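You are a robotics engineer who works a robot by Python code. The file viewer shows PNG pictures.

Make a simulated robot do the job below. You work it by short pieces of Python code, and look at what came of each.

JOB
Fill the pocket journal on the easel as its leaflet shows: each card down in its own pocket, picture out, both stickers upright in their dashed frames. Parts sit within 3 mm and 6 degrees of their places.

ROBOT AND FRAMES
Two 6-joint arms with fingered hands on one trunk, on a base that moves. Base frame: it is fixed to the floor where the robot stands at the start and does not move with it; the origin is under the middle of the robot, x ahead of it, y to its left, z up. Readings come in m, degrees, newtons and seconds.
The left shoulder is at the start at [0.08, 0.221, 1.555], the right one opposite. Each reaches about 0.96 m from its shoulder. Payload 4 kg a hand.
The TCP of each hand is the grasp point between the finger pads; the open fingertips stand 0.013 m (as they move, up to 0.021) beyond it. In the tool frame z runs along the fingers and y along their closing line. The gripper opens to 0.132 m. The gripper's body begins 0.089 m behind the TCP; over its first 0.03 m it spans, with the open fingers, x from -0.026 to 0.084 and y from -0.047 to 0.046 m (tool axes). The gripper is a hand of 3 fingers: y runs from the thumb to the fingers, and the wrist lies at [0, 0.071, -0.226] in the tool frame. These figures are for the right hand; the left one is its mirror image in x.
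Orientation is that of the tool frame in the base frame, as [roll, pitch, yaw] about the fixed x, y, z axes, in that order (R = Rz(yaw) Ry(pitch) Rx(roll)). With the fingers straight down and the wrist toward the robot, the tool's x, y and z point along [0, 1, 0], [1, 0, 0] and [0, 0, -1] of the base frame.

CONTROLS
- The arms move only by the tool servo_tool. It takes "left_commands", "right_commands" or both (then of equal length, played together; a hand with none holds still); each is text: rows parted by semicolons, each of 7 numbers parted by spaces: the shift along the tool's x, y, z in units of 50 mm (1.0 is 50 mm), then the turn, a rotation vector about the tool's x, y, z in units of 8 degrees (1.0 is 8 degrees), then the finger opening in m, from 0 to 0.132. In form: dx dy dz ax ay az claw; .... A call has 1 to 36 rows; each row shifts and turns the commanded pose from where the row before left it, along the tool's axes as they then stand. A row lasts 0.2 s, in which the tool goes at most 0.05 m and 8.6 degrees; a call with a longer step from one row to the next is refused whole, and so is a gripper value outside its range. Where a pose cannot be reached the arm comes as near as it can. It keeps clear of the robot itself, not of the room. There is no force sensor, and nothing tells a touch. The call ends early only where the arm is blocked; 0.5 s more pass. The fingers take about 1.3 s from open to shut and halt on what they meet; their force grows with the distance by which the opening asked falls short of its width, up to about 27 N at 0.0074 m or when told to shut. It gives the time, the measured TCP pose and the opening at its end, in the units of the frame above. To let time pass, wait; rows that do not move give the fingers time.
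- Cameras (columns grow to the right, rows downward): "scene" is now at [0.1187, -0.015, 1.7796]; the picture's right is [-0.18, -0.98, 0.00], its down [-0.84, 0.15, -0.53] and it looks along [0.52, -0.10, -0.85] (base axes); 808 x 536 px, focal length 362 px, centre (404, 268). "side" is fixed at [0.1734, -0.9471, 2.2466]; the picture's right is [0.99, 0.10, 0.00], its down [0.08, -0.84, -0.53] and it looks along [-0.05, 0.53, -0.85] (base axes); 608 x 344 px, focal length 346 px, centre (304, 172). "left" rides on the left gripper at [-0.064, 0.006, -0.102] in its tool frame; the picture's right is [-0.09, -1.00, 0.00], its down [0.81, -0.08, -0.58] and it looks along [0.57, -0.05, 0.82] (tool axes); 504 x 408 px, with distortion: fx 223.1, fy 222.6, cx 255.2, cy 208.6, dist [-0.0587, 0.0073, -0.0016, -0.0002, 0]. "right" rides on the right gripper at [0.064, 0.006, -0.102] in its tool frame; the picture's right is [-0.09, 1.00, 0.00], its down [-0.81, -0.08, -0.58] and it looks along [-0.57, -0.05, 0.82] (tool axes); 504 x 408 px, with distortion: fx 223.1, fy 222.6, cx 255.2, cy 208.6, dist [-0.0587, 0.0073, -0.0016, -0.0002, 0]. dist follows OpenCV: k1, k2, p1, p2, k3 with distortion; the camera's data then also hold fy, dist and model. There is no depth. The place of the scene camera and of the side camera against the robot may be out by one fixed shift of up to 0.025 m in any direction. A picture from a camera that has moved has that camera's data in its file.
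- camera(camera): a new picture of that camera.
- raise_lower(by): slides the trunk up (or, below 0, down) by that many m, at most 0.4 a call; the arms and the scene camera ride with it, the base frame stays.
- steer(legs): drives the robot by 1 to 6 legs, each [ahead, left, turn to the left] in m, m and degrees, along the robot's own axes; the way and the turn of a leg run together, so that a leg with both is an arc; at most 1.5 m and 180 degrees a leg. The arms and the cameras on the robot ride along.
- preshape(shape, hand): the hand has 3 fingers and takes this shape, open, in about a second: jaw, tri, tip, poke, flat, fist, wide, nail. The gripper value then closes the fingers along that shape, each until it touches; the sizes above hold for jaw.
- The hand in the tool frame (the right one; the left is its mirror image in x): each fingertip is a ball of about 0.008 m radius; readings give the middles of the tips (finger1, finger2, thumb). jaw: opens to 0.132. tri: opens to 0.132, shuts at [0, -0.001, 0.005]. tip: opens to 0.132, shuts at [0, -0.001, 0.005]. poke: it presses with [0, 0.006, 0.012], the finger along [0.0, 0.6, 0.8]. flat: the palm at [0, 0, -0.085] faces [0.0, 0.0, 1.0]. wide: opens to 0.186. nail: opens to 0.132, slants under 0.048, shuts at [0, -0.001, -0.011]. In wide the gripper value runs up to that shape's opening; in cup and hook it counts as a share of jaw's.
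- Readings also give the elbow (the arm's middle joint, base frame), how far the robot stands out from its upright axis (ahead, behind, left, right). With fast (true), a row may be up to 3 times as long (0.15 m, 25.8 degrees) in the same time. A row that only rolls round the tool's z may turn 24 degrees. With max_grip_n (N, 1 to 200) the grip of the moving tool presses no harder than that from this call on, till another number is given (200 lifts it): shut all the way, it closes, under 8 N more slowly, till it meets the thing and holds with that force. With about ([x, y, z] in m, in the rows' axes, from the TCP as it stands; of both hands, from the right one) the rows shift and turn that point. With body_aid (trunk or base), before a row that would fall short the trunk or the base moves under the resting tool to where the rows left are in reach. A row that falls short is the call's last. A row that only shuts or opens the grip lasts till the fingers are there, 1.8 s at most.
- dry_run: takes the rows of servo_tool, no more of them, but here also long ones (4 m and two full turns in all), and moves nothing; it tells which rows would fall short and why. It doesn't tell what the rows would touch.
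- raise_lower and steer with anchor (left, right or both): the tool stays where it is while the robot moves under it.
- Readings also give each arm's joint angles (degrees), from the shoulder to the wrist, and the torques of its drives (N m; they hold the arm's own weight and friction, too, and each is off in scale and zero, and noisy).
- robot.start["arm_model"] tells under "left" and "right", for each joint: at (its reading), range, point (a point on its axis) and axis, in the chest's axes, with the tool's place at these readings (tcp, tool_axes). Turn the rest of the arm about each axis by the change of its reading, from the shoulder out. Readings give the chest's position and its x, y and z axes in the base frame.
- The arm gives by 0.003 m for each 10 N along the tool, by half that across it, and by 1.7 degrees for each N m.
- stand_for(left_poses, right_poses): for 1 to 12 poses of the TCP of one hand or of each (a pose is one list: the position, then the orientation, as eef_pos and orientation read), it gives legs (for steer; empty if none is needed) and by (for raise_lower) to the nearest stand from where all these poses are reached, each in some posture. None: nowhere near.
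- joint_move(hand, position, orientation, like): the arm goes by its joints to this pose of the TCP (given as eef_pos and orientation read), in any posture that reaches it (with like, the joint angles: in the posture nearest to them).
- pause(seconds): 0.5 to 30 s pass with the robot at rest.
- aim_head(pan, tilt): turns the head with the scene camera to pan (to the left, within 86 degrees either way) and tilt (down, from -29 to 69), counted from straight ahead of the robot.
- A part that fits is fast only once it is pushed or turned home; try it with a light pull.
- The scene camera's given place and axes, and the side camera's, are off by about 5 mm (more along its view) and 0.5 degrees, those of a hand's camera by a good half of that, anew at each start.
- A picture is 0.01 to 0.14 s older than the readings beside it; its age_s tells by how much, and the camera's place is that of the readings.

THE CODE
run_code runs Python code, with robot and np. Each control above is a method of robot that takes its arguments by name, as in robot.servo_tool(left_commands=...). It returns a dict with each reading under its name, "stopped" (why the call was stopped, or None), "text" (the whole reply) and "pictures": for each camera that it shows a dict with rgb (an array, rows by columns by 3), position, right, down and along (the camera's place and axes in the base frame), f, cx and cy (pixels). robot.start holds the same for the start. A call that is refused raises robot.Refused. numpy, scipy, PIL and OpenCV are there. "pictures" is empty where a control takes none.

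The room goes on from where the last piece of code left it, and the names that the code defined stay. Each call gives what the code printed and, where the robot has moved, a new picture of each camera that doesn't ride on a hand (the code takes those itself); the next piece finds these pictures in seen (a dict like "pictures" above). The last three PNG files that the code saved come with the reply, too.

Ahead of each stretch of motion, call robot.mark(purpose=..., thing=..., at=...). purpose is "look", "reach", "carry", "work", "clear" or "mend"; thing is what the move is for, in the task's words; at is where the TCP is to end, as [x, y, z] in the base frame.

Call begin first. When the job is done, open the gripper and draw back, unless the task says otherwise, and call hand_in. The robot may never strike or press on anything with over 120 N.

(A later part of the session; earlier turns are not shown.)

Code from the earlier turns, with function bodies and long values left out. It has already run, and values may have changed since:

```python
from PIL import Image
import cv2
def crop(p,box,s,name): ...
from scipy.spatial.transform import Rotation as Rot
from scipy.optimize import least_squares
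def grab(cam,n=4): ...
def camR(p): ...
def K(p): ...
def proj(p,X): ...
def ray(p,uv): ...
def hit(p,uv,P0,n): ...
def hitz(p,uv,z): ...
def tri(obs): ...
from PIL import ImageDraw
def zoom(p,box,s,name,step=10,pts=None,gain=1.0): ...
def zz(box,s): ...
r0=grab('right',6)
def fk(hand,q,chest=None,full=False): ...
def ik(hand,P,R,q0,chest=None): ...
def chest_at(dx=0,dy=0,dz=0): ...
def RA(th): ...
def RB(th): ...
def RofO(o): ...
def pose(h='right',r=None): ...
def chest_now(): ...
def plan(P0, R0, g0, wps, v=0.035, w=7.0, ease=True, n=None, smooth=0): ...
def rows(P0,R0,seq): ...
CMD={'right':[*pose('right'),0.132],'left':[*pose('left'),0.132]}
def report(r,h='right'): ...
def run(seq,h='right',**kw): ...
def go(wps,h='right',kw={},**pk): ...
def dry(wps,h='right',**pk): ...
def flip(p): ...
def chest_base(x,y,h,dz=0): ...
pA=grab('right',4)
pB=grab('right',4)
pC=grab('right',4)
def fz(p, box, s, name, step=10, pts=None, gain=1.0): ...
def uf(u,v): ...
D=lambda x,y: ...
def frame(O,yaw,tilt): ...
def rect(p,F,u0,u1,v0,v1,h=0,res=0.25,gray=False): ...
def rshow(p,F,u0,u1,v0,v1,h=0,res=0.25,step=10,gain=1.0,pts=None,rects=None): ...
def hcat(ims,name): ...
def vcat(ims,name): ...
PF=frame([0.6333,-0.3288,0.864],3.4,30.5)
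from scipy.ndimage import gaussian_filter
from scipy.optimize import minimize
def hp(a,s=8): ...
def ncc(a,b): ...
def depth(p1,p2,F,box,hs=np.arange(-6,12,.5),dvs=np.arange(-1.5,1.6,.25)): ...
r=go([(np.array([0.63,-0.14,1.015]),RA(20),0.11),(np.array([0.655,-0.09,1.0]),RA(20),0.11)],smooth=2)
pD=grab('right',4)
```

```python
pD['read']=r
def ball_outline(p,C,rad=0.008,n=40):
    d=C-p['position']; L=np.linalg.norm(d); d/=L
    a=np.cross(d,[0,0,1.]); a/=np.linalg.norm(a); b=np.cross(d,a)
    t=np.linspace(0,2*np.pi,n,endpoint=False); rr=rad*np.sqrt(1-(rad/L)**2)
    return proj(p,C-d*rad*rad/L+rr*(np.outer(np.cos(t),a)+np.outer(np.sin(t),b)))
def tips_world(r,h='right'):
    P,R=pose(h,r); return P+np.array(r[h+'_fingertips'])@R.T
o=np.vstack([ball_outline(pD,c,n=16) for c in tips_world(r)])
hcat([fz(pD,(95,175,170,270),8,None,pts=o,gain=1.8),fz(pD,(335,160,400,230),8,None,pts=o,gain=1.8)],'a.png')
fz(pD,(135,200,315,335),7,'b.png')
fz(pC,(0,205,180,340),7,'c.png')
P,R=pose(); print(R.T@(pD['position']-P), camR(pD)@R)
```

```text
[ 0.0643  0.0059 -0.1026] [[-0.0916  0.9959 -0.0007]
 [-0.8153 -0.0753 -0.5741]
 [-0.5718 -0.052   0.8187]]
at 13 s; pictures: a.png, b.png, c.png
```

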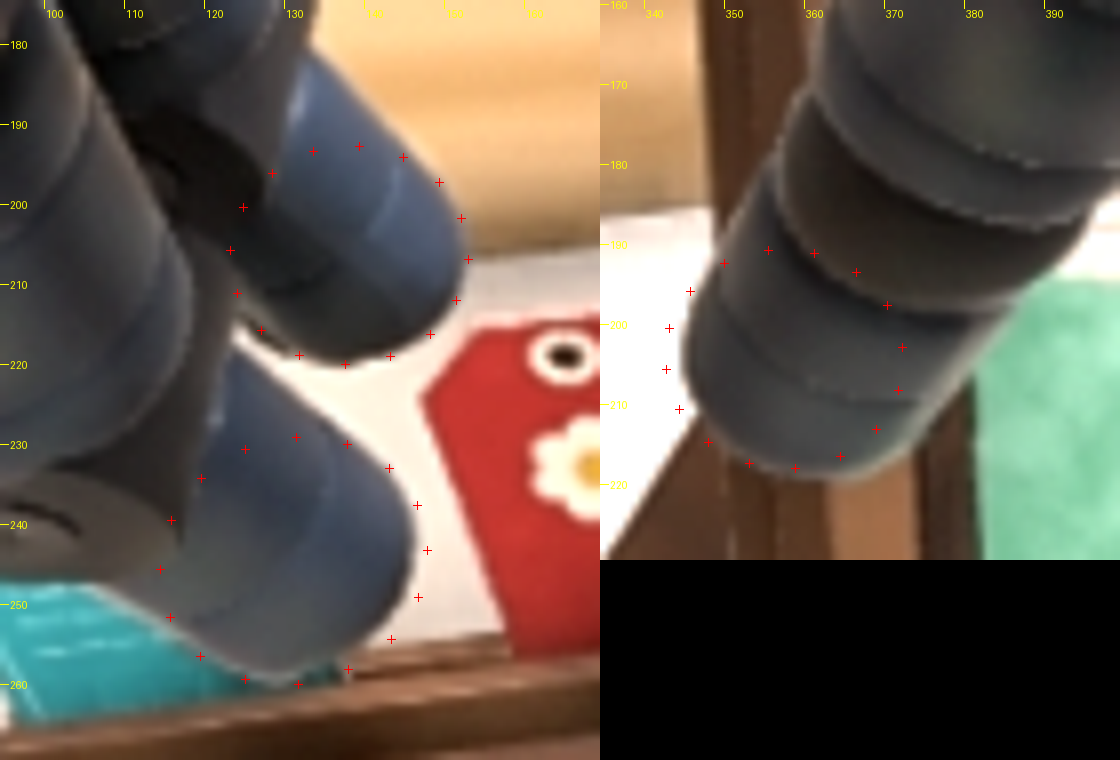

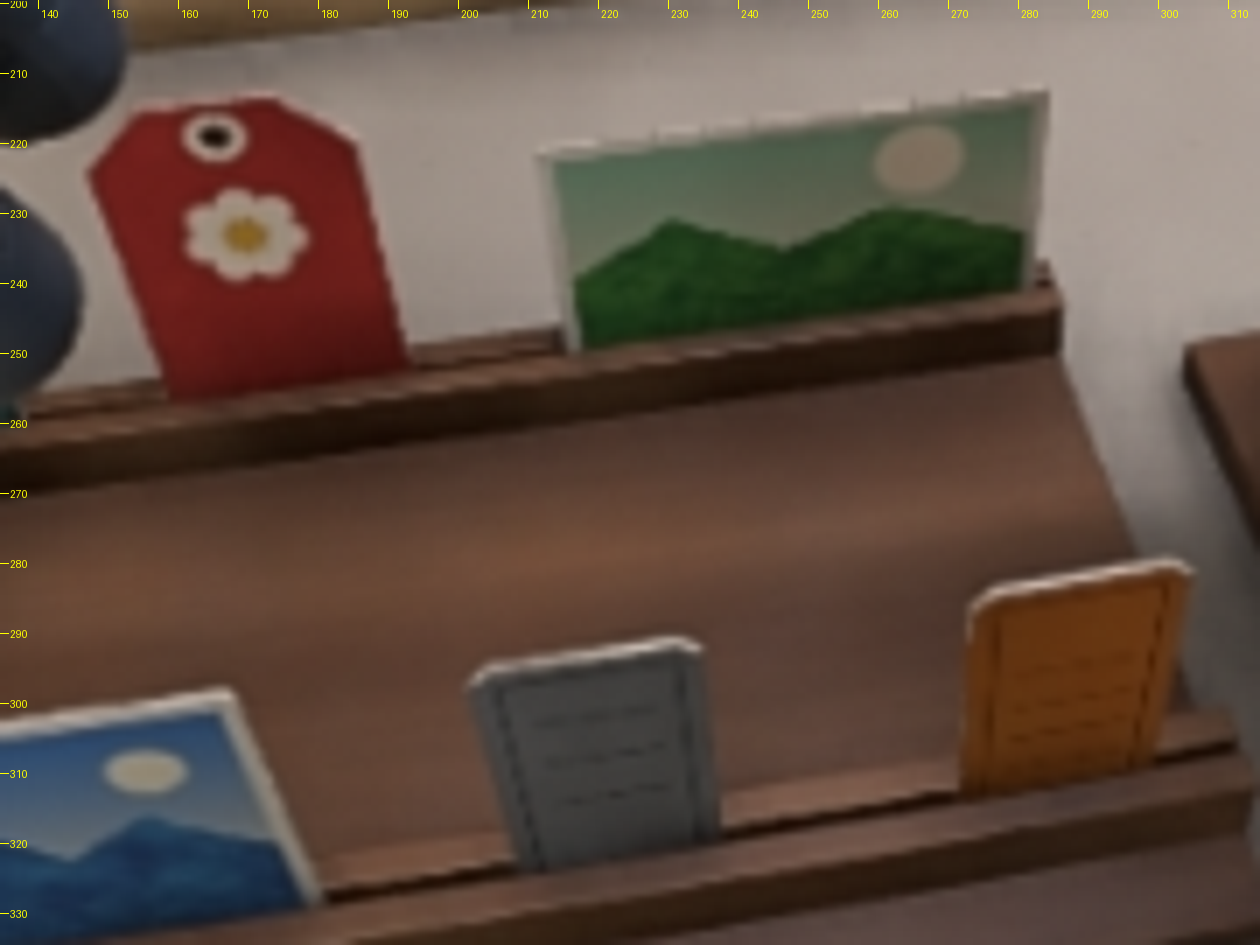

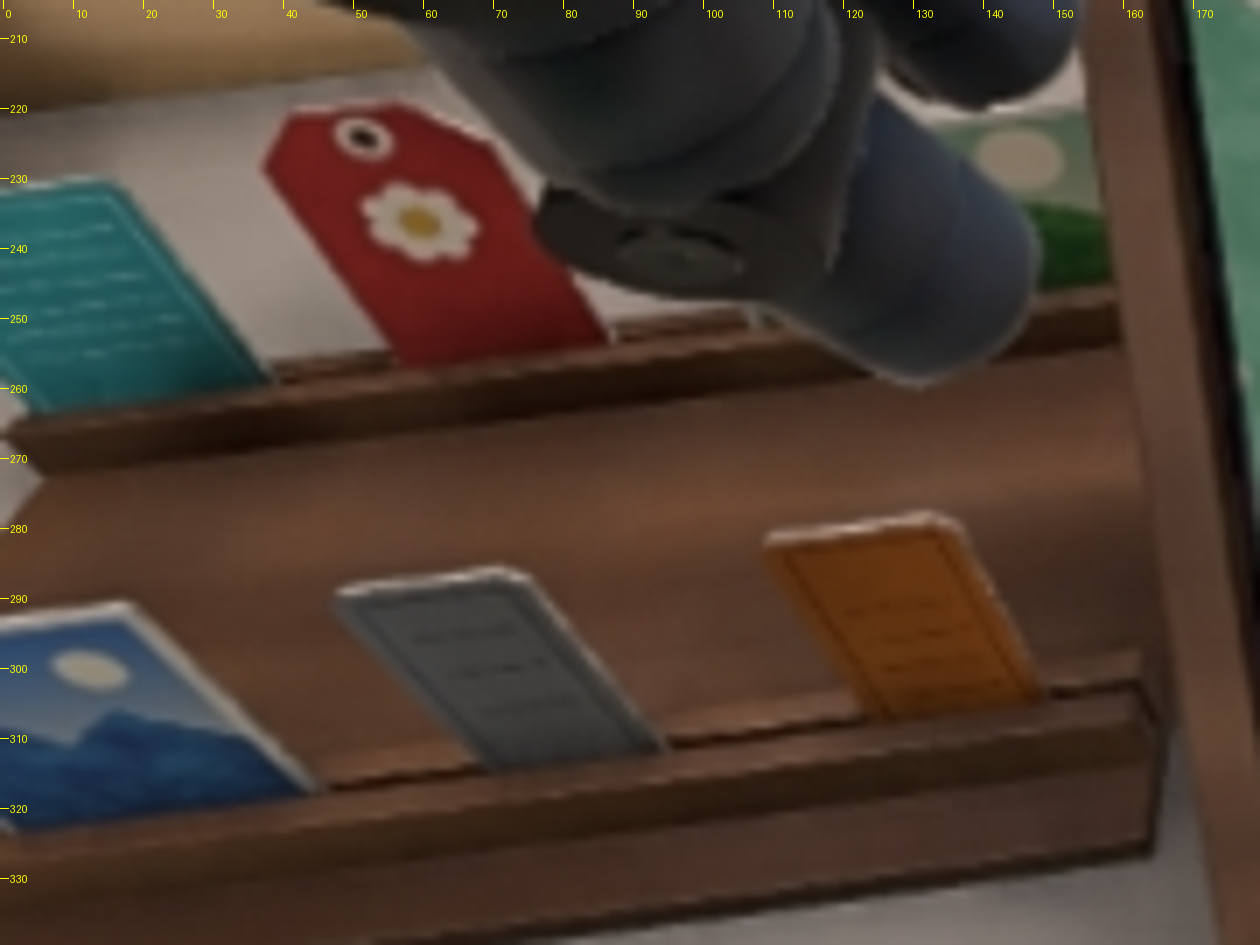

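```python
def zf(box,s): return lambda x,y: uf(x/s+box[0]-.5,y/s+box[1]-.5)
b=zf((135,200),7); c=zf((0,205),7)
prs={'red hole':(b(214,136),c(362,136)),'red flower':(b(245,235),c(420,222)),'red shL':(b(88,175),c(262,167)),'red shR':(b(357,146),c(492,146)),'red botL':(b(170,402),c(400,370)),'red botR':(b(412,367),c(612,343)),
'green sun':(b(919,160),c(1020,160)),'green botL':(b(566,353),c(752,330)),
'blue sun':(b(145,772),c(90,669)),'blue TR':(b(231,688),c(130,602)),'blue botR':(b(326,902),c(325,790)),
'or top':(b(1075,572),c(855,521)),'or botL':(b(960,797),c(872,722)),'or botR':(b(1156,763),c(1047,699)),'grey top':(b(583,649),c(425,574)),'rackFR':(D(791,832),c(1152,855)),'rail FR top':(b(1250,788),c(1160,722)),
'easel TL':(D(868,383),D(373,421)),'easel baseFL':(D(917,972),D(454,938)),'ledge FL':(D(935,922),D(440,895))}
for k,(a_,b_) in prs.items(): print(k,*tri([(pD,a_),(pC,b_)]))
```

```text
red hole [0.7715 0.0033 0.9045] [array([ 0. , -0.4]), array([-0. ,  0.3])]
red flower [0.7715 0.0033 0.8812] [array([ 0. , -0.4]), array([-0.1,  0.4])]
red shL [0.7703 0.026  0.8993] [array([ 0. , -0.2]), array([-0. ,  0.2])]
red shR [ 0.7725 -0.02    0.8989] [array([ 0. , -0.5]), array([-0. ,  0.4])]
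red botL [0.7684 0.0263 0.8421] [array([ 0.1, -0.6]), array([-0.1,  0.5])]
red botR [ 0.7714 -0.0201  0.8428] [array([ 0. , -0.7]), array([-0.1,  0.6])]
green sun [ 0.7773 -0.1198  0.8808] [array([-0. , -0.5]), array([-0. ,  0.4])]
green botL [ 0.7734 -0.0499  0.8412] [array([ 0. , -0.5]), array([-0.1,  0.5])]
blue sun [ 0.6708 -0.0025  0.8815] [array([ 0.1, -0.3]), array([-0.1,  0.3])]
blue TR [ 0.6728 -0.0165  0.8953] [array([ 0.1, -0.6]), array([-0.2,  0.5])]
blue botR [ 0.6714 -0.0175  0.8418] [array([ 0. , -0.2]), array([-0.1,  0.2])]
or top [ 0.6798 -0.1248  0.893 ] [array([-0. , -0.2]), array([-0.1,  0.2])]
or botL [ 0.6766 -0.1108  0.8431] [array([-0. , -0.5]), array([-0.1,  0.4])]
or botR [ 0.6777 -0.1409  0.8443] [array([-0. , -0.5]), array([-0.1,  0.5])]
grey top [ 0.6754 -0.0602  0.8934] [array([ 0. , -0.3]), array([-0.1,  0.2])]
rackFR [ 0.6609 -0.1565  0.822 ] [array([-0.1, -0.8]), array([-0.1,  0.7])]
rail FR top [ 0.6781 -0.1573  0.8331] [array([-0. , -0.2]), array([-0. ,  0.2])]
easel TL [ 0.7187 -0.1741  1.0011] [array([-0. ,  0.7]), array([-0.1, -0.6])]
easel baseFL [ 0.6077 -0.1846  0.8254] [array([-0.,  0.]), array([-0., -0.])]
ledge FL [ 0.6137 -0.1848  0.8548] [array([-0.2, -0.6]), array([-0.1,  0.5])]
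at 13 s; pictures: none, as the robot has not moved
```

```python
RF=frame([0.7712,0.0,0.0],3.4,0); FF=frame([0.6712,0.0,0.0],3.4,0)
vcat([rshow(pD,RF,-40,160,830,920,res=.17,gain=1.4),rshow(pD,FF,-110,160,830,920,res=.23,gain=1.4)],'a.png')
YAW=3.4
def grip_tool(w,zt=0.004,zf_=0.005):
    s=np.sqrt((w+0.017)**2-0.012**2); op=s-0.017
    T=np.array([0,-op/2-0.009,zt]); F=np.array([-0.012,op/2+0.008,zf_]); e=(F-T)/np.linalg.norm(F-T)
    O=(T+0.009*e+F-0.008*e)/2; ez=np.array([0,0,1.])-e*e[2]; ez/=np.linalg.norm(ez)
    return O,np.array([np.cross(e,ez),e,ez]).T,op
def pinch_pose(M,th,w,yaw=None,Rw=None,**k):
    O,G,op=grip_tool(w,**k)
    if Rw is None: Rw=Rot.from_euler('z',YAW if yaw is None else yaw,degrees=True).as_matrix()@RA(th)
    R=Rw@G.T
    return np.array(M)-R@O,R
def W_(F,u,v,h=0): return F[0]+F[1]@np.array([u,v,h])/1000
def L_(F,X): return (np.array(X)-F[0])@F[1]*1000
print(grip_tool(.095))
```

```text
(array([-0.0061, -0.    ,  0.0045]), array([[ 0.9942, -0.1071,  0.001 ],
       [ 0.1071,  0.9942, -0.0089],
       [-0.    ,  0.0089,  1.    ]]), np.float64(0.09435528725660045))
at 13 s; pictures: a.png
```

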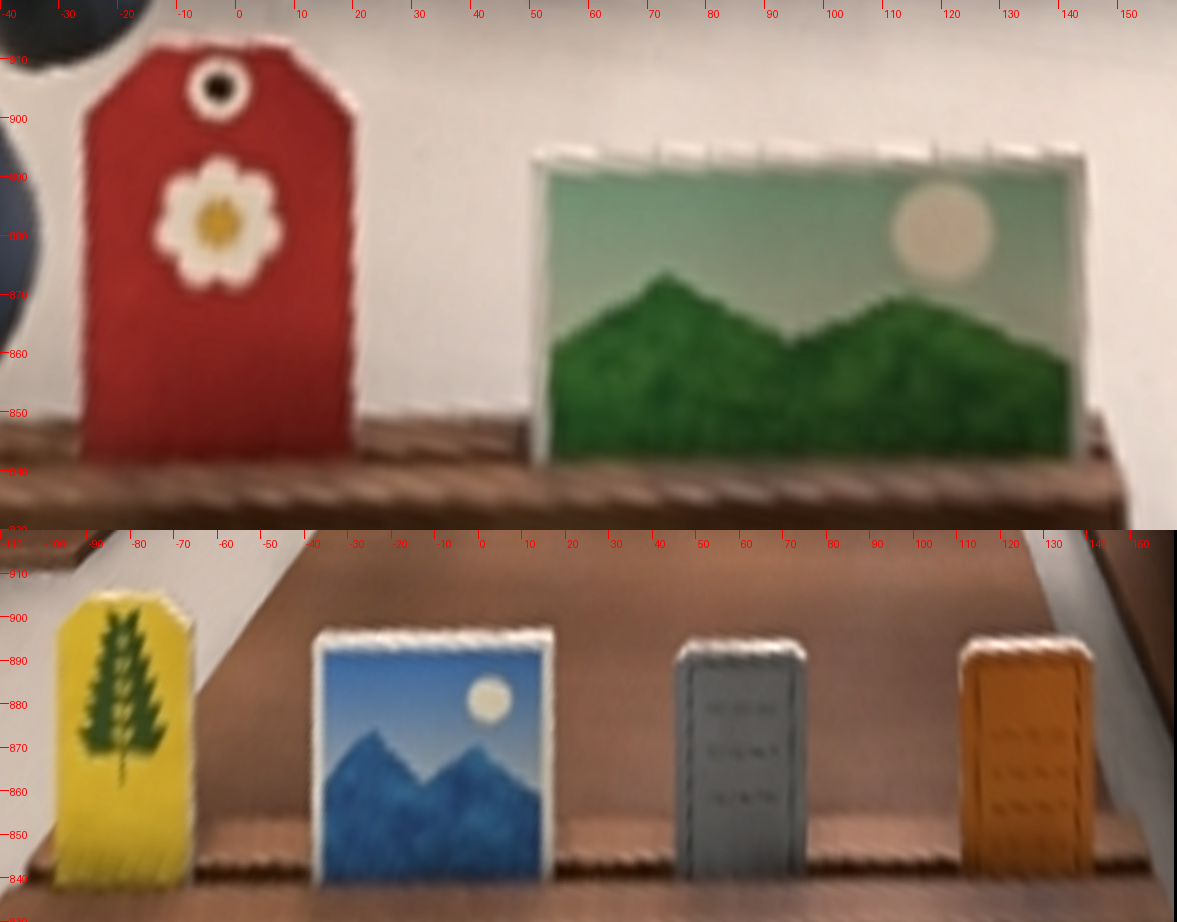

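```python
def toolcam(p,r,h='right'):
    P,R=pose(h,r); q=dict(p); q['position']=R.T@(p['position']-P)
    for k in('right','down','along'): q[k]=R.T@p[k]
    return q
tD=toolcam(pD,pD['read'])
# view of the tool's x=0 plane (u = -y, v = -z)
TF=(np.zeros(3),np.array([[0,-1.,0],[0,0,-1.],[1.,0,0]]).T)
hcat([rshow(tD,TF,30,110,-25,110,h=0,res=.2,gain=1.8),rshow(tD,TF,-110,-30,-25,110,h=12,res=.2,gain=1.8)],'a.png')
for nm,uv in [('board back top',D(868,383)),('board back low',D(893,885)),('brace front',D(885,770)),('journal TL',D(910,280))]:
    print(nm,[hit(pD,uv,W_(PF,u,0),PF[1][:,0]) for u in(-147,)], L_(PF,hit(pD,uv,W_(PF,-147,0),PF[1][:,0])))
print(L_(PF,[0.7187,-0.1741,1.0011]),L_(PF,[0.6077,-0.1846,0.8254]),L_(PF,W_(RF,144.3,887)))
```

```text
board back top [array([ 0.7221, -0.1763,  0.9989])] [-147.      165.8452  -15.6988]
board back low [array([ 0.6305, -0.1817,  0.8422])] [-147.      -15.7573  -16.1827]
brace front [array([ 0.6552, -0.1802,  0.879 ])] [-147.       28.4693  -18.8221]
journal TL [array([ 0.7133, -0.1768,  1.0342])] [-147.      191.7755    9.8364]
[-149.3629  166.0534  -11.7753] [-145.4644  -41.8885   -4.9407] [-175.7429   99.5808 -123.7379]
at 13 s; pictures: a.png
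```

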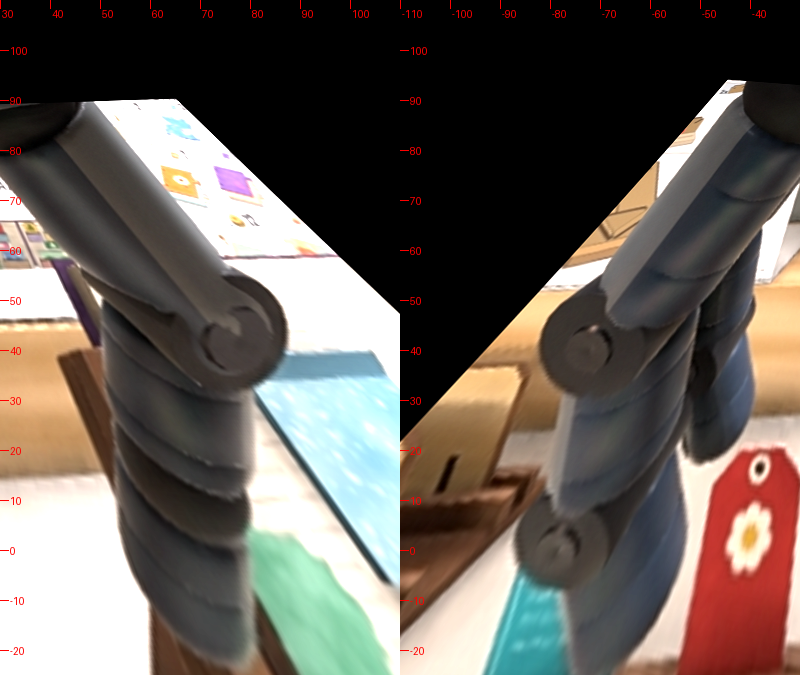

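```python
TH=25; w=0.094
Pa,Ra=pinch_pose(W_(RF,82,965,22),TH,w); Pb,Rb=pinch_pose(W_(RF,97.3,912,0),TH,w)
robot.mark(purpose='reach',thing='green landscape card',at=Pb.tolist())
r=go([(Pa,Ra,0.104),(Pb,Rb,0.104)],smooth=1,v=0.03); print(r['right_fingertips'])
pE=grab('right',4); pE['read']=r
print([L_(RF,t).round(1) for t in tips_world(r)])
Image.fromarray(flip(pE)).resize((1260,1020),Image.BICUBIC).save('a.png')
vcat([rshow(p,RF,30,160,830,905,res=.15,gain=1.4) for p in(pD,pE)],'b.png')
```

```text
t 15.1 stopped None right P [ 0.7711 -0.0973  0.9125] err mm [ 1.4  1.  -1. ] rot err [-0.01 -0.1   0.04] grip 0.1056 q [0.1, 6.2, 0.0, 78.3, -47.4, -71.2, -65.0] chest [0.1311, 0.0517, 1.5556]
[[0.0122, 0.0604, 0.0054], [-0.0115, 0.0595, 0.0057], [-0.0002, -0.061, 0.0037]]
[array([ 38.4, 900.2,  20.7]), array([ 36.7, 909.9,  -0.8]), array([157.7, 911.5,  -2.1])]
at 15 s; pictures: scene, side, a.png, b.png
```

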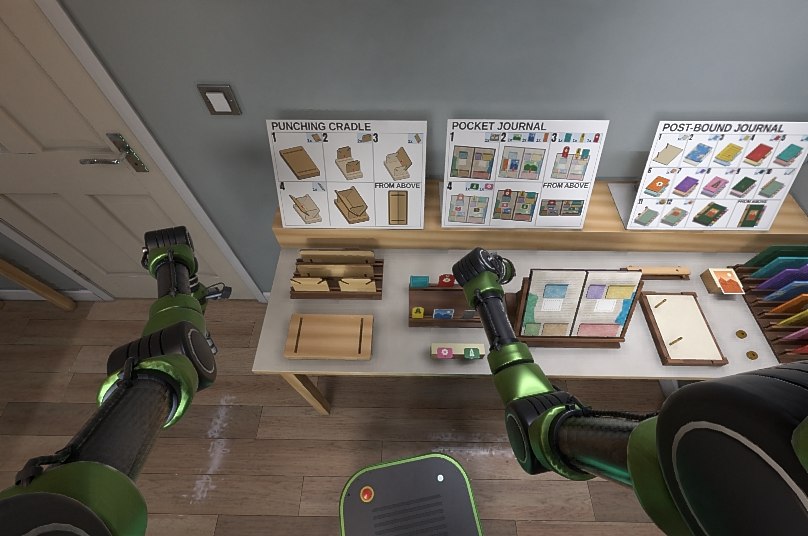

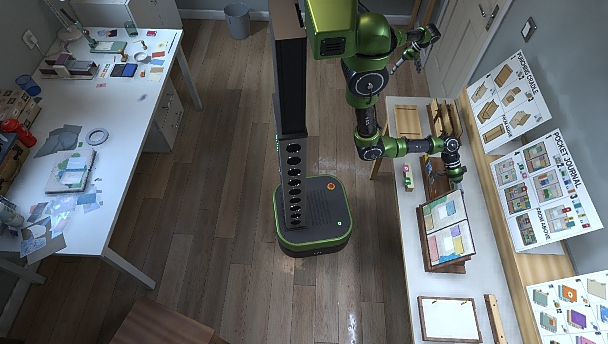

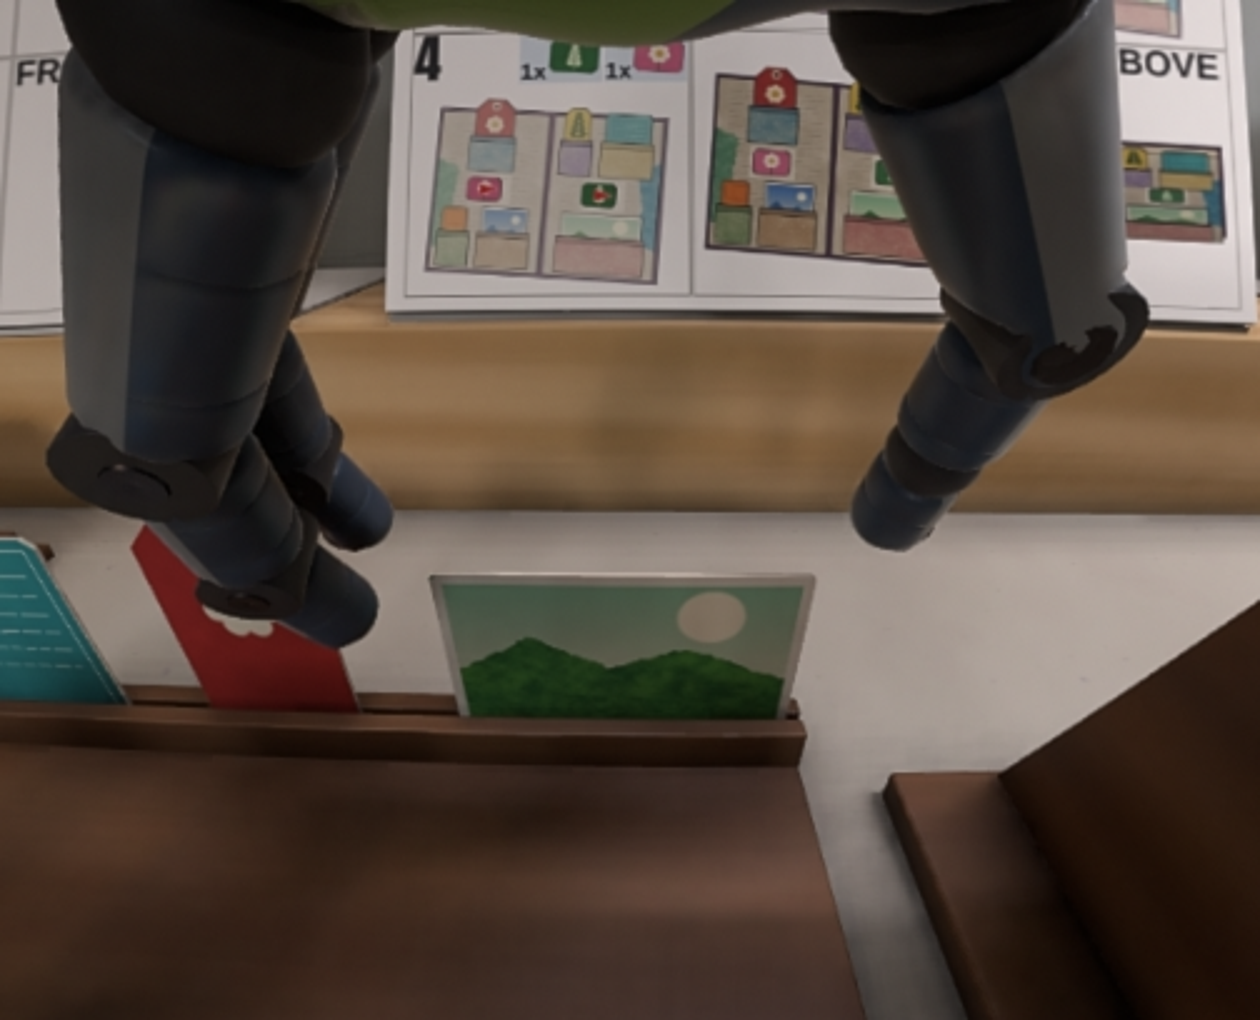

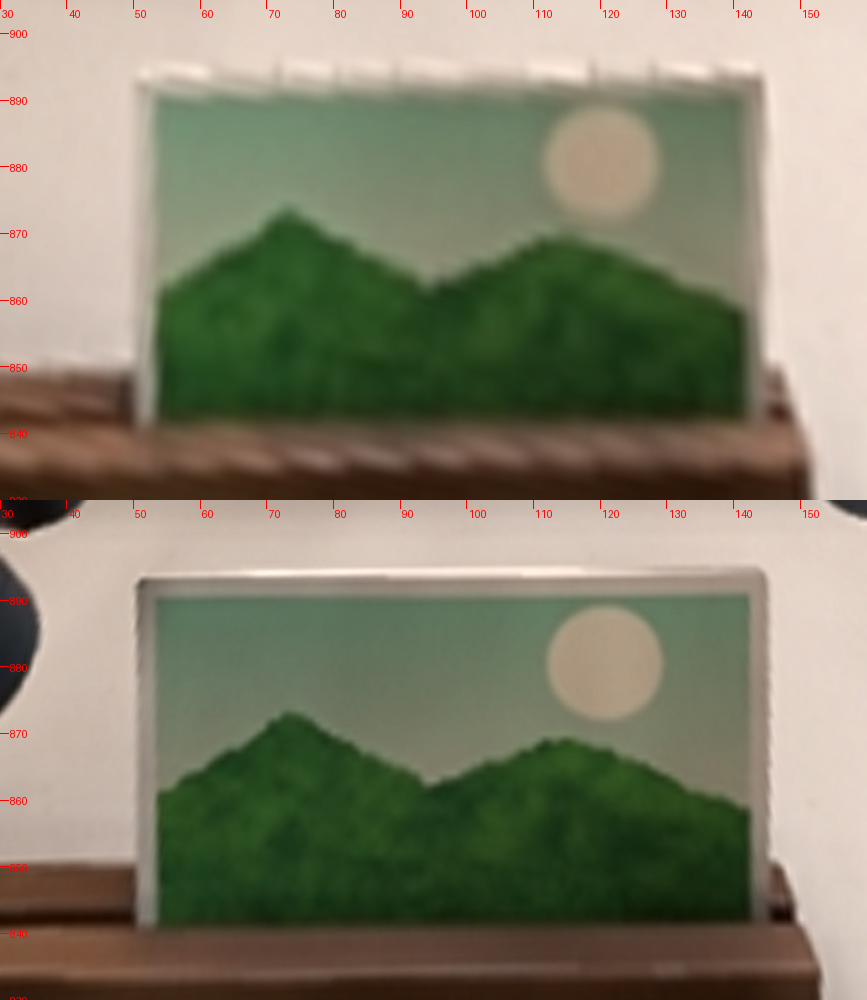

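```python
Pg,Rg=pinch_pose(W_(RF,97.5,887.5,1.0),TH,w)
robot.mark(purpose='reach',thing='green landscape card',at=Pg.tolist())
seq=plan(*CMD['right'],[(Pg,Rg,0.103)],v=0.012)
seq+=[(Pg,Rg,0.100),(Pg,Rg,0.090),(Pg,Rg,0.090)]
r=run(seq,max_grip_n=5); print(r['right_fingertips'])
pF=grab('right',4); pF['read']=r
print([L_(RF,t).round(1) for t in tips_world(r)])
Image.fromarray(flip(pF)).resize((1260,1020),Image.BICUBIC).save('a.png')
rshow(pF,RF,20,175,830,915,res=.15,gain=1.4).save('b.png')
```

```text
t 17.6 stopped None right P [ 0.7682 -0.0979  0.8865] err mm [-0.5  0.6 -2.5] rot err [-0.01 -0.1   0.04] grip 0.0854 q [0.0, 6.7, 0.0, 73.3, -48.6, -68.3, -61.4] chest [0.1308, 0.0517, 1.5556]
[[0.0114, 0.0518, 0.0049], [-0.012, 0.0544, 0.005], [-0.0005, -0.0514, 0.0038]]
[array([ 47.3, 875.3,  22.3]), array([ 42.1, 885. ,   1.5]), array([148.6, 885.2,   1.5])]
at 18 s; pictures: scene, side, a.png, b.png
```

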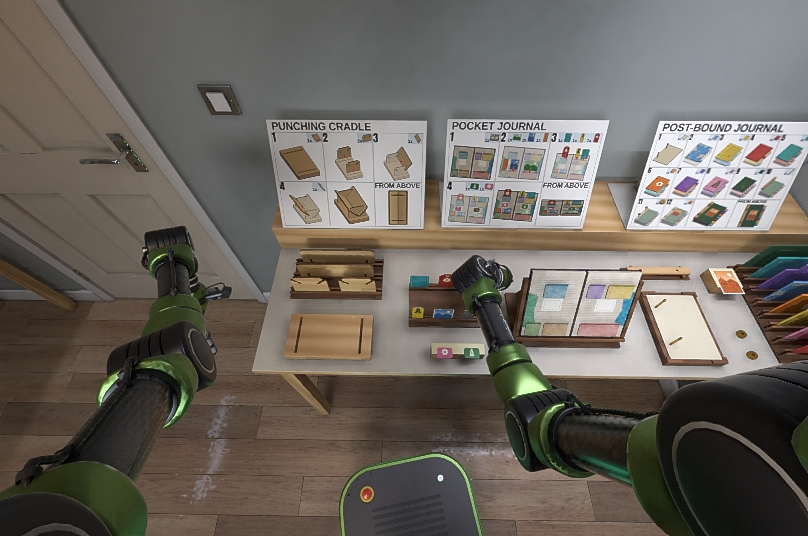

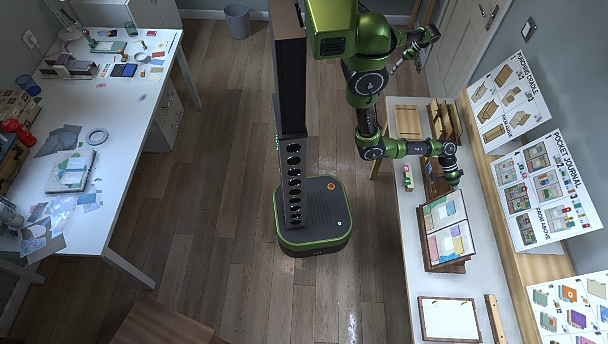

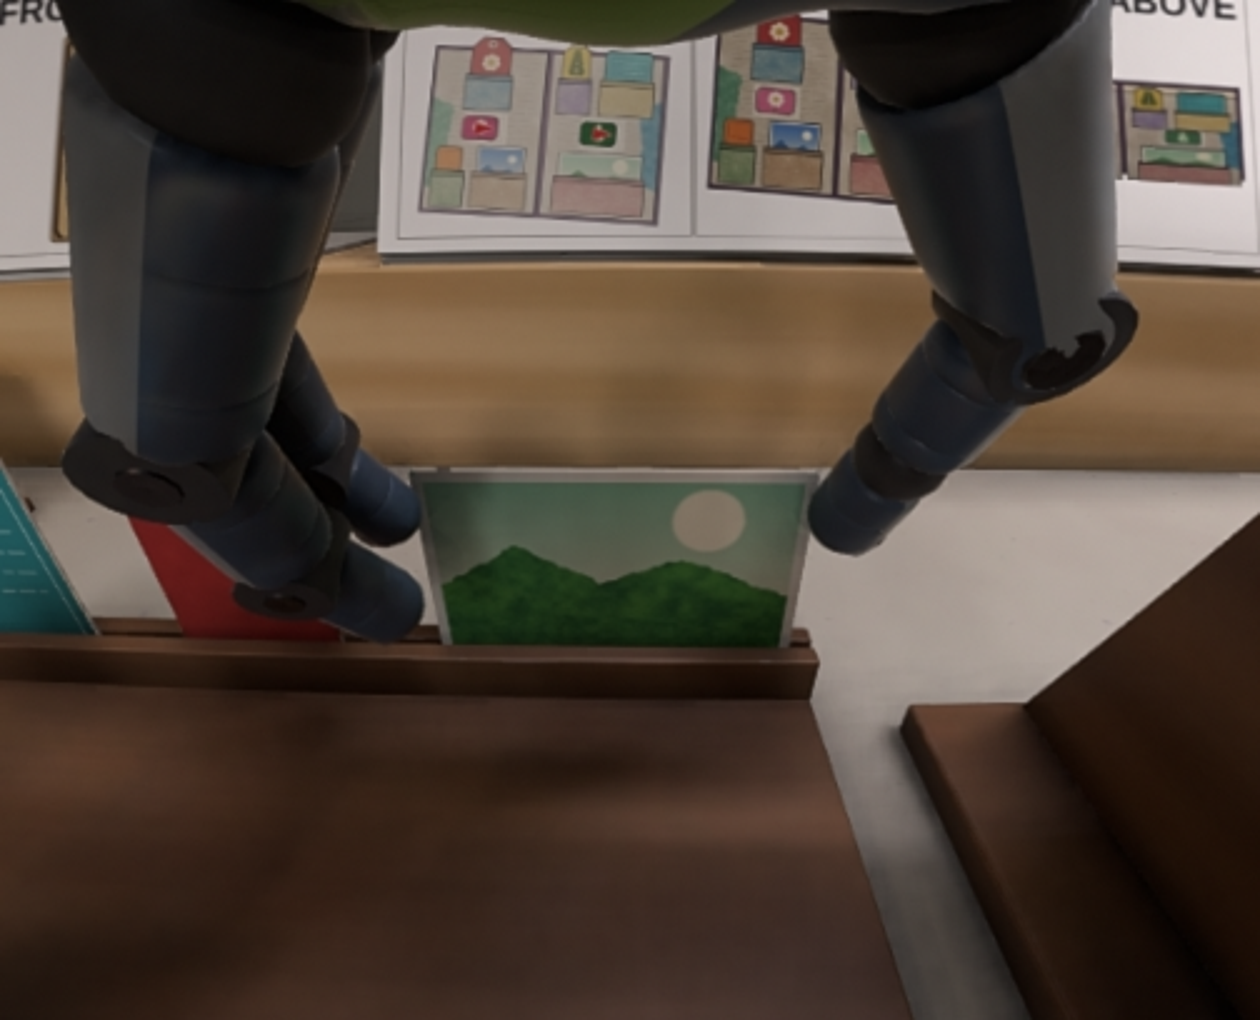

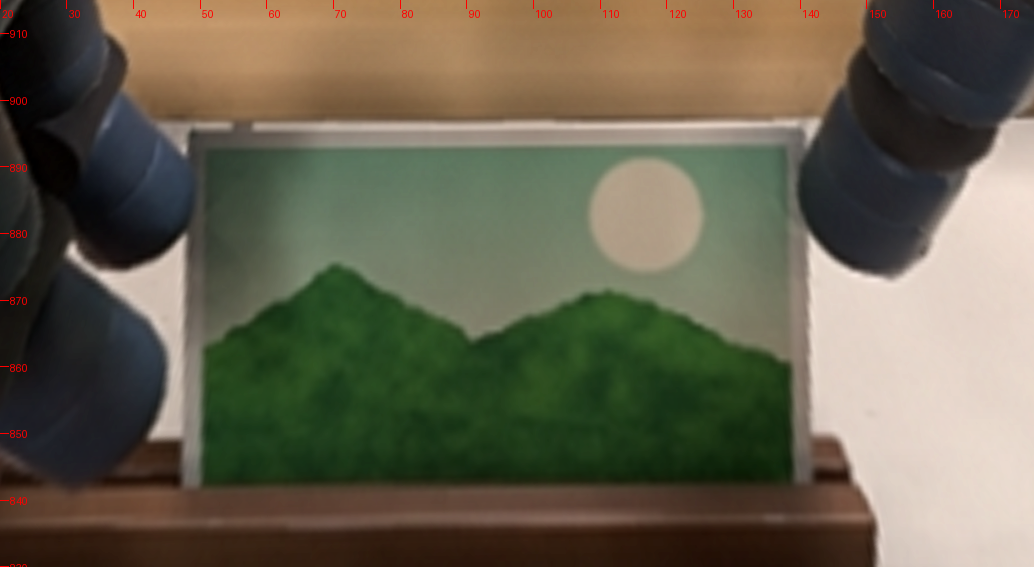

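```python
for p in (pD,pE,pF): t=toolcam(p,p['read']); print(t['position'],t['along'])
P1,R1=pinch_pose(W_(RF,97.5,915,1.0),TH,w); P2,R2=pinch_pose(W_(RF,88,975,10),TH,w)
robot.mark(purpose='carry',thing='green landscape card',at=P2.tolist())
r=go([(P1,R1,0.090),(P2,R2,0.090)],v=0.018,smooth=1); print(r['right_fingertips'])
pG=grab('right',4); pG['read']=r
Image.fromarray(flip(pG)).resize((1260,1020),Image.BICUBIC).save('a.png')
```

```text
[ 0.0643  0.0059 -0.1026] [-0.5718 -0.052   0.8187]
[ 0.0641  0.0055 -0.1018] [-0.5713 -0.0542  0.8189]
[ 0.0635  0.0072 -0.1033] [-0.5706 -0.0542  0.8194]
t 19.5 stopped None right P [ 0.7593 -0.0901  0.9749] err mm [ 0.2 -0.5 -1.6] rot err [-0.01 -0.1   0.04] grip 0.0887 q [-1.5, 3.5, 0.0, 91.8, -45.7, -79.9, -72.0] chest [0.1309, 0.0517, 1.5556]
[[0.0115, 0.0524, 0.0049], [-0.0119, 0.0526, 0.005], [-0.0002, -0.054, 0.0033]]
at 20 s; pictures: scene, side, a.png
```

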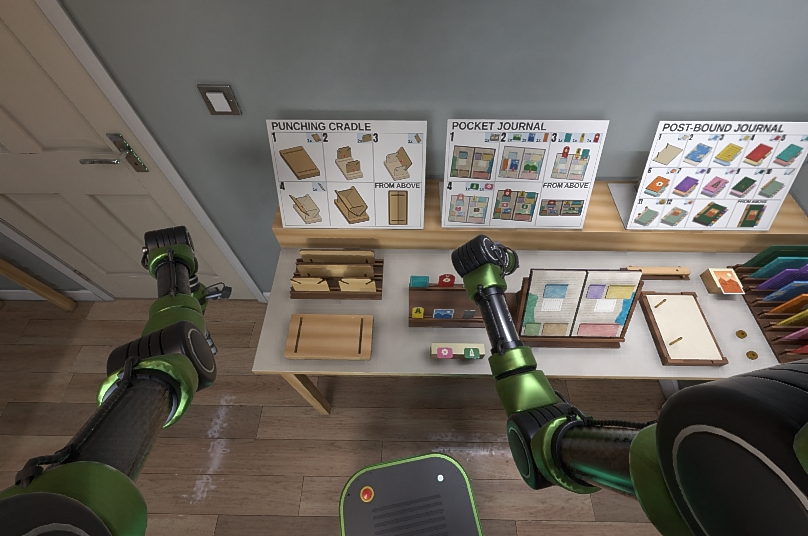

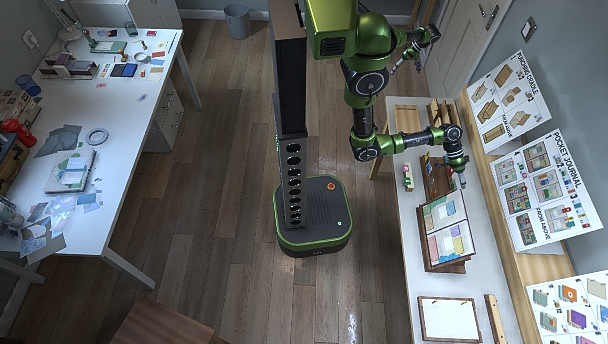

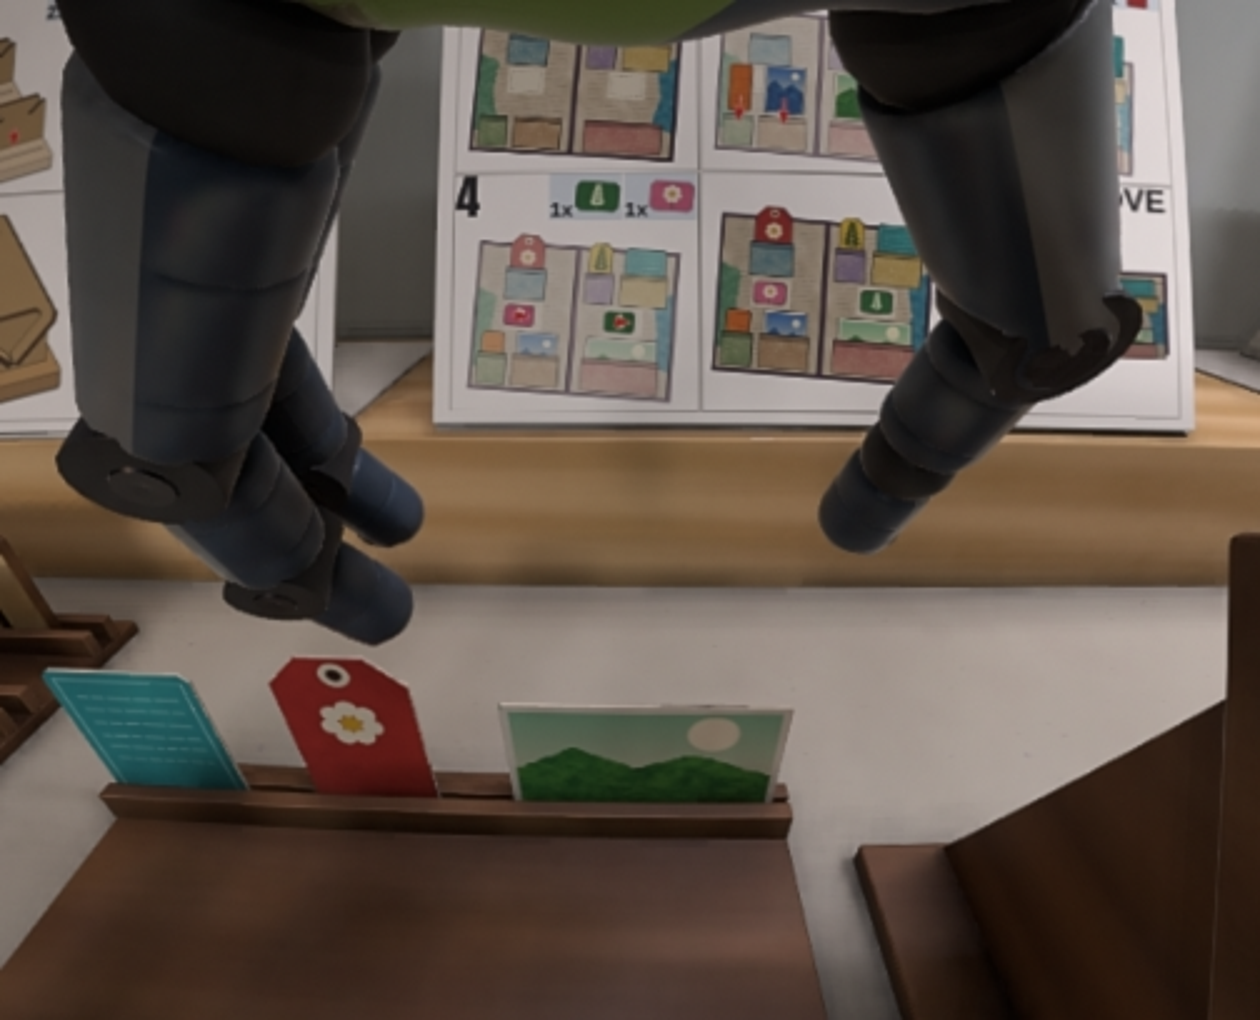

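```python
pG['read']=r
# leaflet plane
obs=[((421,382),(388,311),(433,424)),]
X1,e=tri([(pD,D(421,382)),(pE,D(388,311)),(pG,D(433,424))]);print(X1,e)
X2,e=tri([(pD,D(668,213)),(pE,D(776,93)),(pG,D(774,230)),(pC,D(439,245))]);print(X2,e)
X3,e=tri([(pD,D(588,188)),(pG,D(672,194)),(pC,D(363,227))]);print(X3,e)
Ux=PF[1][:,0]; d=X3-X1; d-=Ux*(d@Ux); tl=np.degrees(np.arctan2(np.hypot(d[0],d[1]),d[2])); print(tl)
LF=frame(X1,3.4,tl)
vcat([rshow(p,LF,-20,420,-20,200,res=.6,step=50) for p in (pC,pD,pG)],'a.png')
hcat([rshow(p,PF,-20,140,-10,200,res=.35,step=20) for p in (r0,pA)],'b.png')
```

```text
[0.9297 0.0264 0.9243] [array([-0.5, -0.4]), array([ 1.1, -0.7]), array([-0.4,  1.2])]
[ 0.9883 -0.1536  1.017 ] [array([-0.3,  0.3]), array([ 0.6, -0.1]), array([-0.2,  0.1]), array([-0.1, -0.3])]
[ 0.9949 -0.098   1.0335] [array([-0.1, -0.3]), array([ 0.1, -0.1]), array([0.1, 0.3])]
27.845263749296954
at 20 s; pictures: a.png, b.png
```

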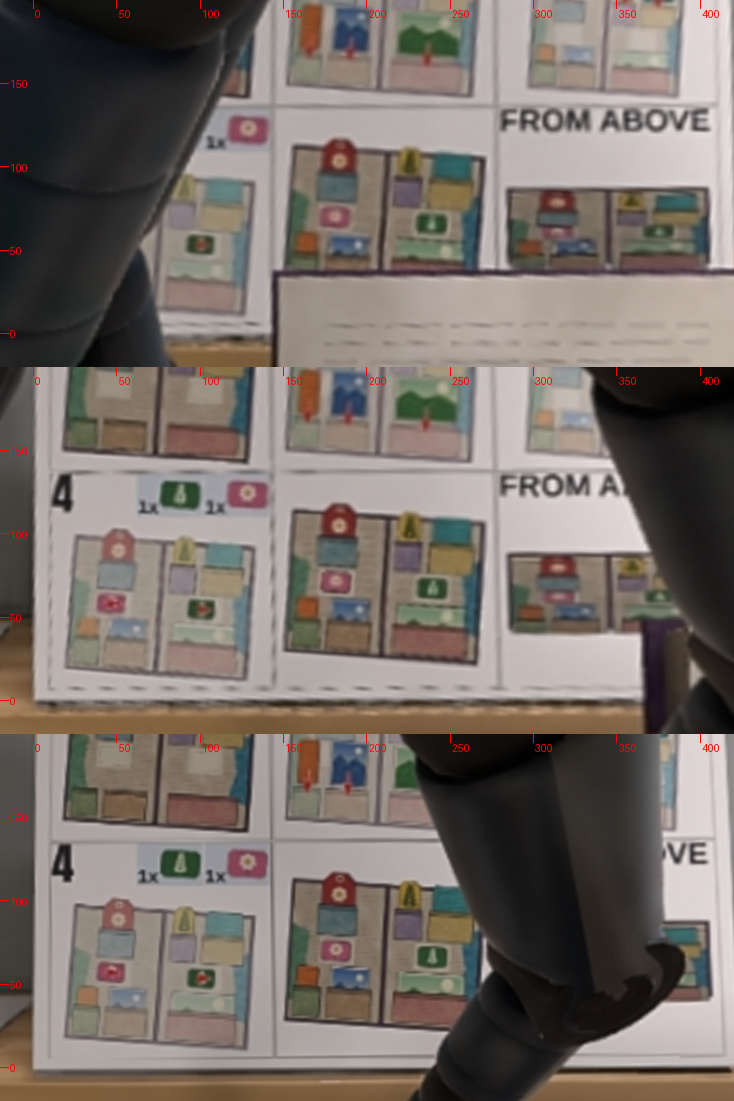

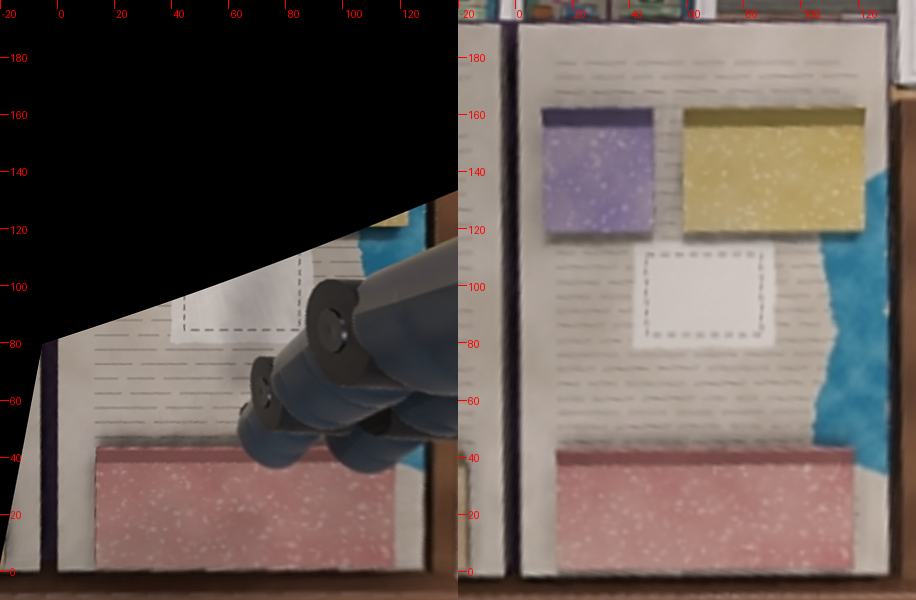

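```python
def patch(p,F,u,v,h,half,res):
    return rect(p,F,u-half,u+half+1e-6,v-half-1e-6,v+half,h,res,True)
def match(ref,p,F,u,v,h,half=6,srch=5,res=.4,thr=.8):
    c=proj(p,W_(F,u,v,h))[0]
    if (W_(F,u,v,h)-p['position'])@p['along']<.02 or not(10<c[0]<p['rgb'].shape[1]-10 and 10<c[1]<p['rgb'].shape[0]-10): return None
    a=patch(ref,F,u,v,h,half,res) if isinstance(ref,dict) else ref
    n=int(round(srch/res)); b=patch(p,F,u,v,h,half+n*res,res)
    a=gaussian_filter(a,.8).astype(np.float32); b=gaussian_filter(b,.8).astype(np.float32)
    m=cv2.matchTemplate(b,a,cv2.TM_CCOEFF_NORMED); _,mx,_,(x,y)=cv2.minMaxLoc(m)
    if mx<thr or x in(0,m.shape[1]-1) or y in (0,m.shape[0]-1): return None
    dx=(m[y,x-1]-m[y,x+1])/(2*(m[y,x-1]-2*m[y,x]+m[y,x+1])); dy=(m[y-1,x]-m[y+1,x])/(2*(m[y-1,x]-2*m[y,x]+m[y+1,x]))
    return proj(p,W_(F,u+(x+dx-n)*res,v-(y+dy-n)*res,h))[0]
def corners(p,F,box,h,res,n,md):
    g=rect(p,F,*box,h,res,True); c=cv2.goodFeaturesToTrack(g.astype(np.float32),n,0.02,md/res,blockSize=9)
    return [(box[0]+x*res,box[3]-y*res) for x,y in c.reshape(-1,2)]
views={'r0':r0,'A':pA,'B':pB,'C':pC,'D':pD,'E':pE,'F':pF,'G':pG}
regs=[('B',PF,(12,118,54,110),0,.4,40,7,6),('B',PF,(12,118,171,185),0,.4,10,7,6),('B',PF,(23,112,8,33),3.2,.4,20,7,6),('B',PF,(18,43,127,150),3.2,.4,6,7,6),('B',PF,(67,117,127,150),3.2,.4,10,7,6),
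('C',PF,(-122,-12,54,110),0,.4,40,7,6),('C',PF,(-122,-12,171,185),0,.4,10,7,6),('C',PF,(-89,-48,127,150),3.2,.4,10,7,6),('C',PF,(-70,-22,8,33),3.2,.4,10,7,6),('C',PF,(-118,-94,8,33),3.2,.4,6,7,6),
('D',LF,(10,340,15,200),0,.8,70,15,14),('D',RF,(-14,9,868,906),0,.4,5,8,8),('D',FF,(-28,10,852,886),0,.4,4,8,8)]
tracks=[]
for rv,F,box,h,res,n,md,half in regs:
    for u,v in corners(views[rv],F,box,h,res,n,md):
        ob={rv:proj(views[rv],W_(F,u,v,h))[0]}
        for k,p in views.items():
            if k==rv: continue
            m=match(views[rv],p,F,u,v,h,half,4.5 if F is not LF else 6,res,.85)
            if m is not None: ob[k]=m
        if len(ob)>=2: tracks.append(dict(X=W_(F,u,v,h),ob=ob,F=F,h=h,uv=(u,v),ref=rv))
print(len(tracks),{k:sum(k in t['ob'] for t in tracks) for k in views})
from scipy.sparse import lil_matrix
def moved(p,dt,dr):
    q=dict(p); Rm=Rot.from_rotvec(dr).as_matrix(); q['position']=p['position']+dt
    for k in('right','down','along'): q[k]=Rm@p[k]
    return q
def ortho(p):
    U_,_,Vt=np.linalg.svd(camR(p)); Rm=U_@Vt; q=dict(p); q['right'],q['down'],q['along']=Rm; return q
def he(p,x):
    Rc=camR(p).T; return moved(p,Rc@x[:3]/1000,Rc@np.radians(x[3:6]))
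names=list(views); nv=len(names); npnt=len(tracks)
OB={k:(np.array([i for i,t in enumerate(tracks) if k in t['ob']]),np.array([t['ob'][k] for t in tracks if k in t['ob']])) for k in names}
X0=np.array([t['X'] for t in tracks])
def cams(x): return {k:moved(he(views[k],x[:6]),x[6+6*i:9+6*i]/1000,np.radians(x[9+6*i:12+6*i])) for i,k in enumerate(names)}
def resid(x):
    cs=cams(x); X=X0+x[6+6*nv:].reshape(-1,3)/1000; out=[x[:3]/[2.5,2.5,4],x[3:6]/.3]
    for i,k in enumerate(names): out+= [x[6+6*i:9+6*i]/(.7 if k not in('r0','A') else 1.0),x[9+6*i:12+6*i]/.1]
    for k in names:
        e=(proj(cs[k],X[OB[k][0]])-OB[k][1]).ravel()/.2; out.append(e/np.sqrt(np.sqrt(1+e*e/4)))
    out.append(x[6+6*nv:]/8)
    return np.concatenate(out)
x=np.zeros(6+6*nv+3*npnt)
s=least_squares(resid,x,max_nfev=15); x=s.x
cov=np.linalg.inv(s.jac.T@s.jac)
print('hand-eye (cam axes)',x[:6].round(2),'sd',np.sqrt(np.diag(cov))[:6].round(2))
cs=cams(x); X=X0+x[6+6*nv:].reshape(-1,3)/1000
for i,k in enumerate(names): print(k,x[6+6*i:12+6*i].round(2),'rms',np.median(np.abs(proj(cs[k],X[OB[k][0]])-OB[k][1])).round(2))
```

```text
225 {'r0': 12, 'A': 132, 'B': 134, 'C': 174, 'D': 138, 'E': 29, 'F': 18, 'G': 56}
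hand-eye (cam axes) [ 0.23 -0.34  1.02 -0.12  0.05  0.22] sd [0.52 0.66 0.59 0.1  0.09 0.09]
r0 [ 0.3  -1.05 -1.12 -0.02 -0.03 -0.02] rms 0.06
A [ 0.97 -0.69  0.24  0.05  0.05  0.02] rms 0.03
B [-0.2   0.56 -0.05 -0.03 -0.03  0.03] rms 0.03
C [-0.46  0.04  0.34 -0.02  0.02 -0.02] rms 0.02
D [-0.17 -0.18 -0.46 -0.03  0.02  0.03] rms 0.02
E [-0.23  0.32  0.16 -0.01  0.01  0.05] rms 0.02
F [-0.36 -0.59 -0.34 -0.03  0.   -0.06] rms 0.03
G [ 0.29  0.01  0.52  0.07 -0.05 -0.05] rms 0.02
at 20 s; pictures: none, as the robot has not moved
```

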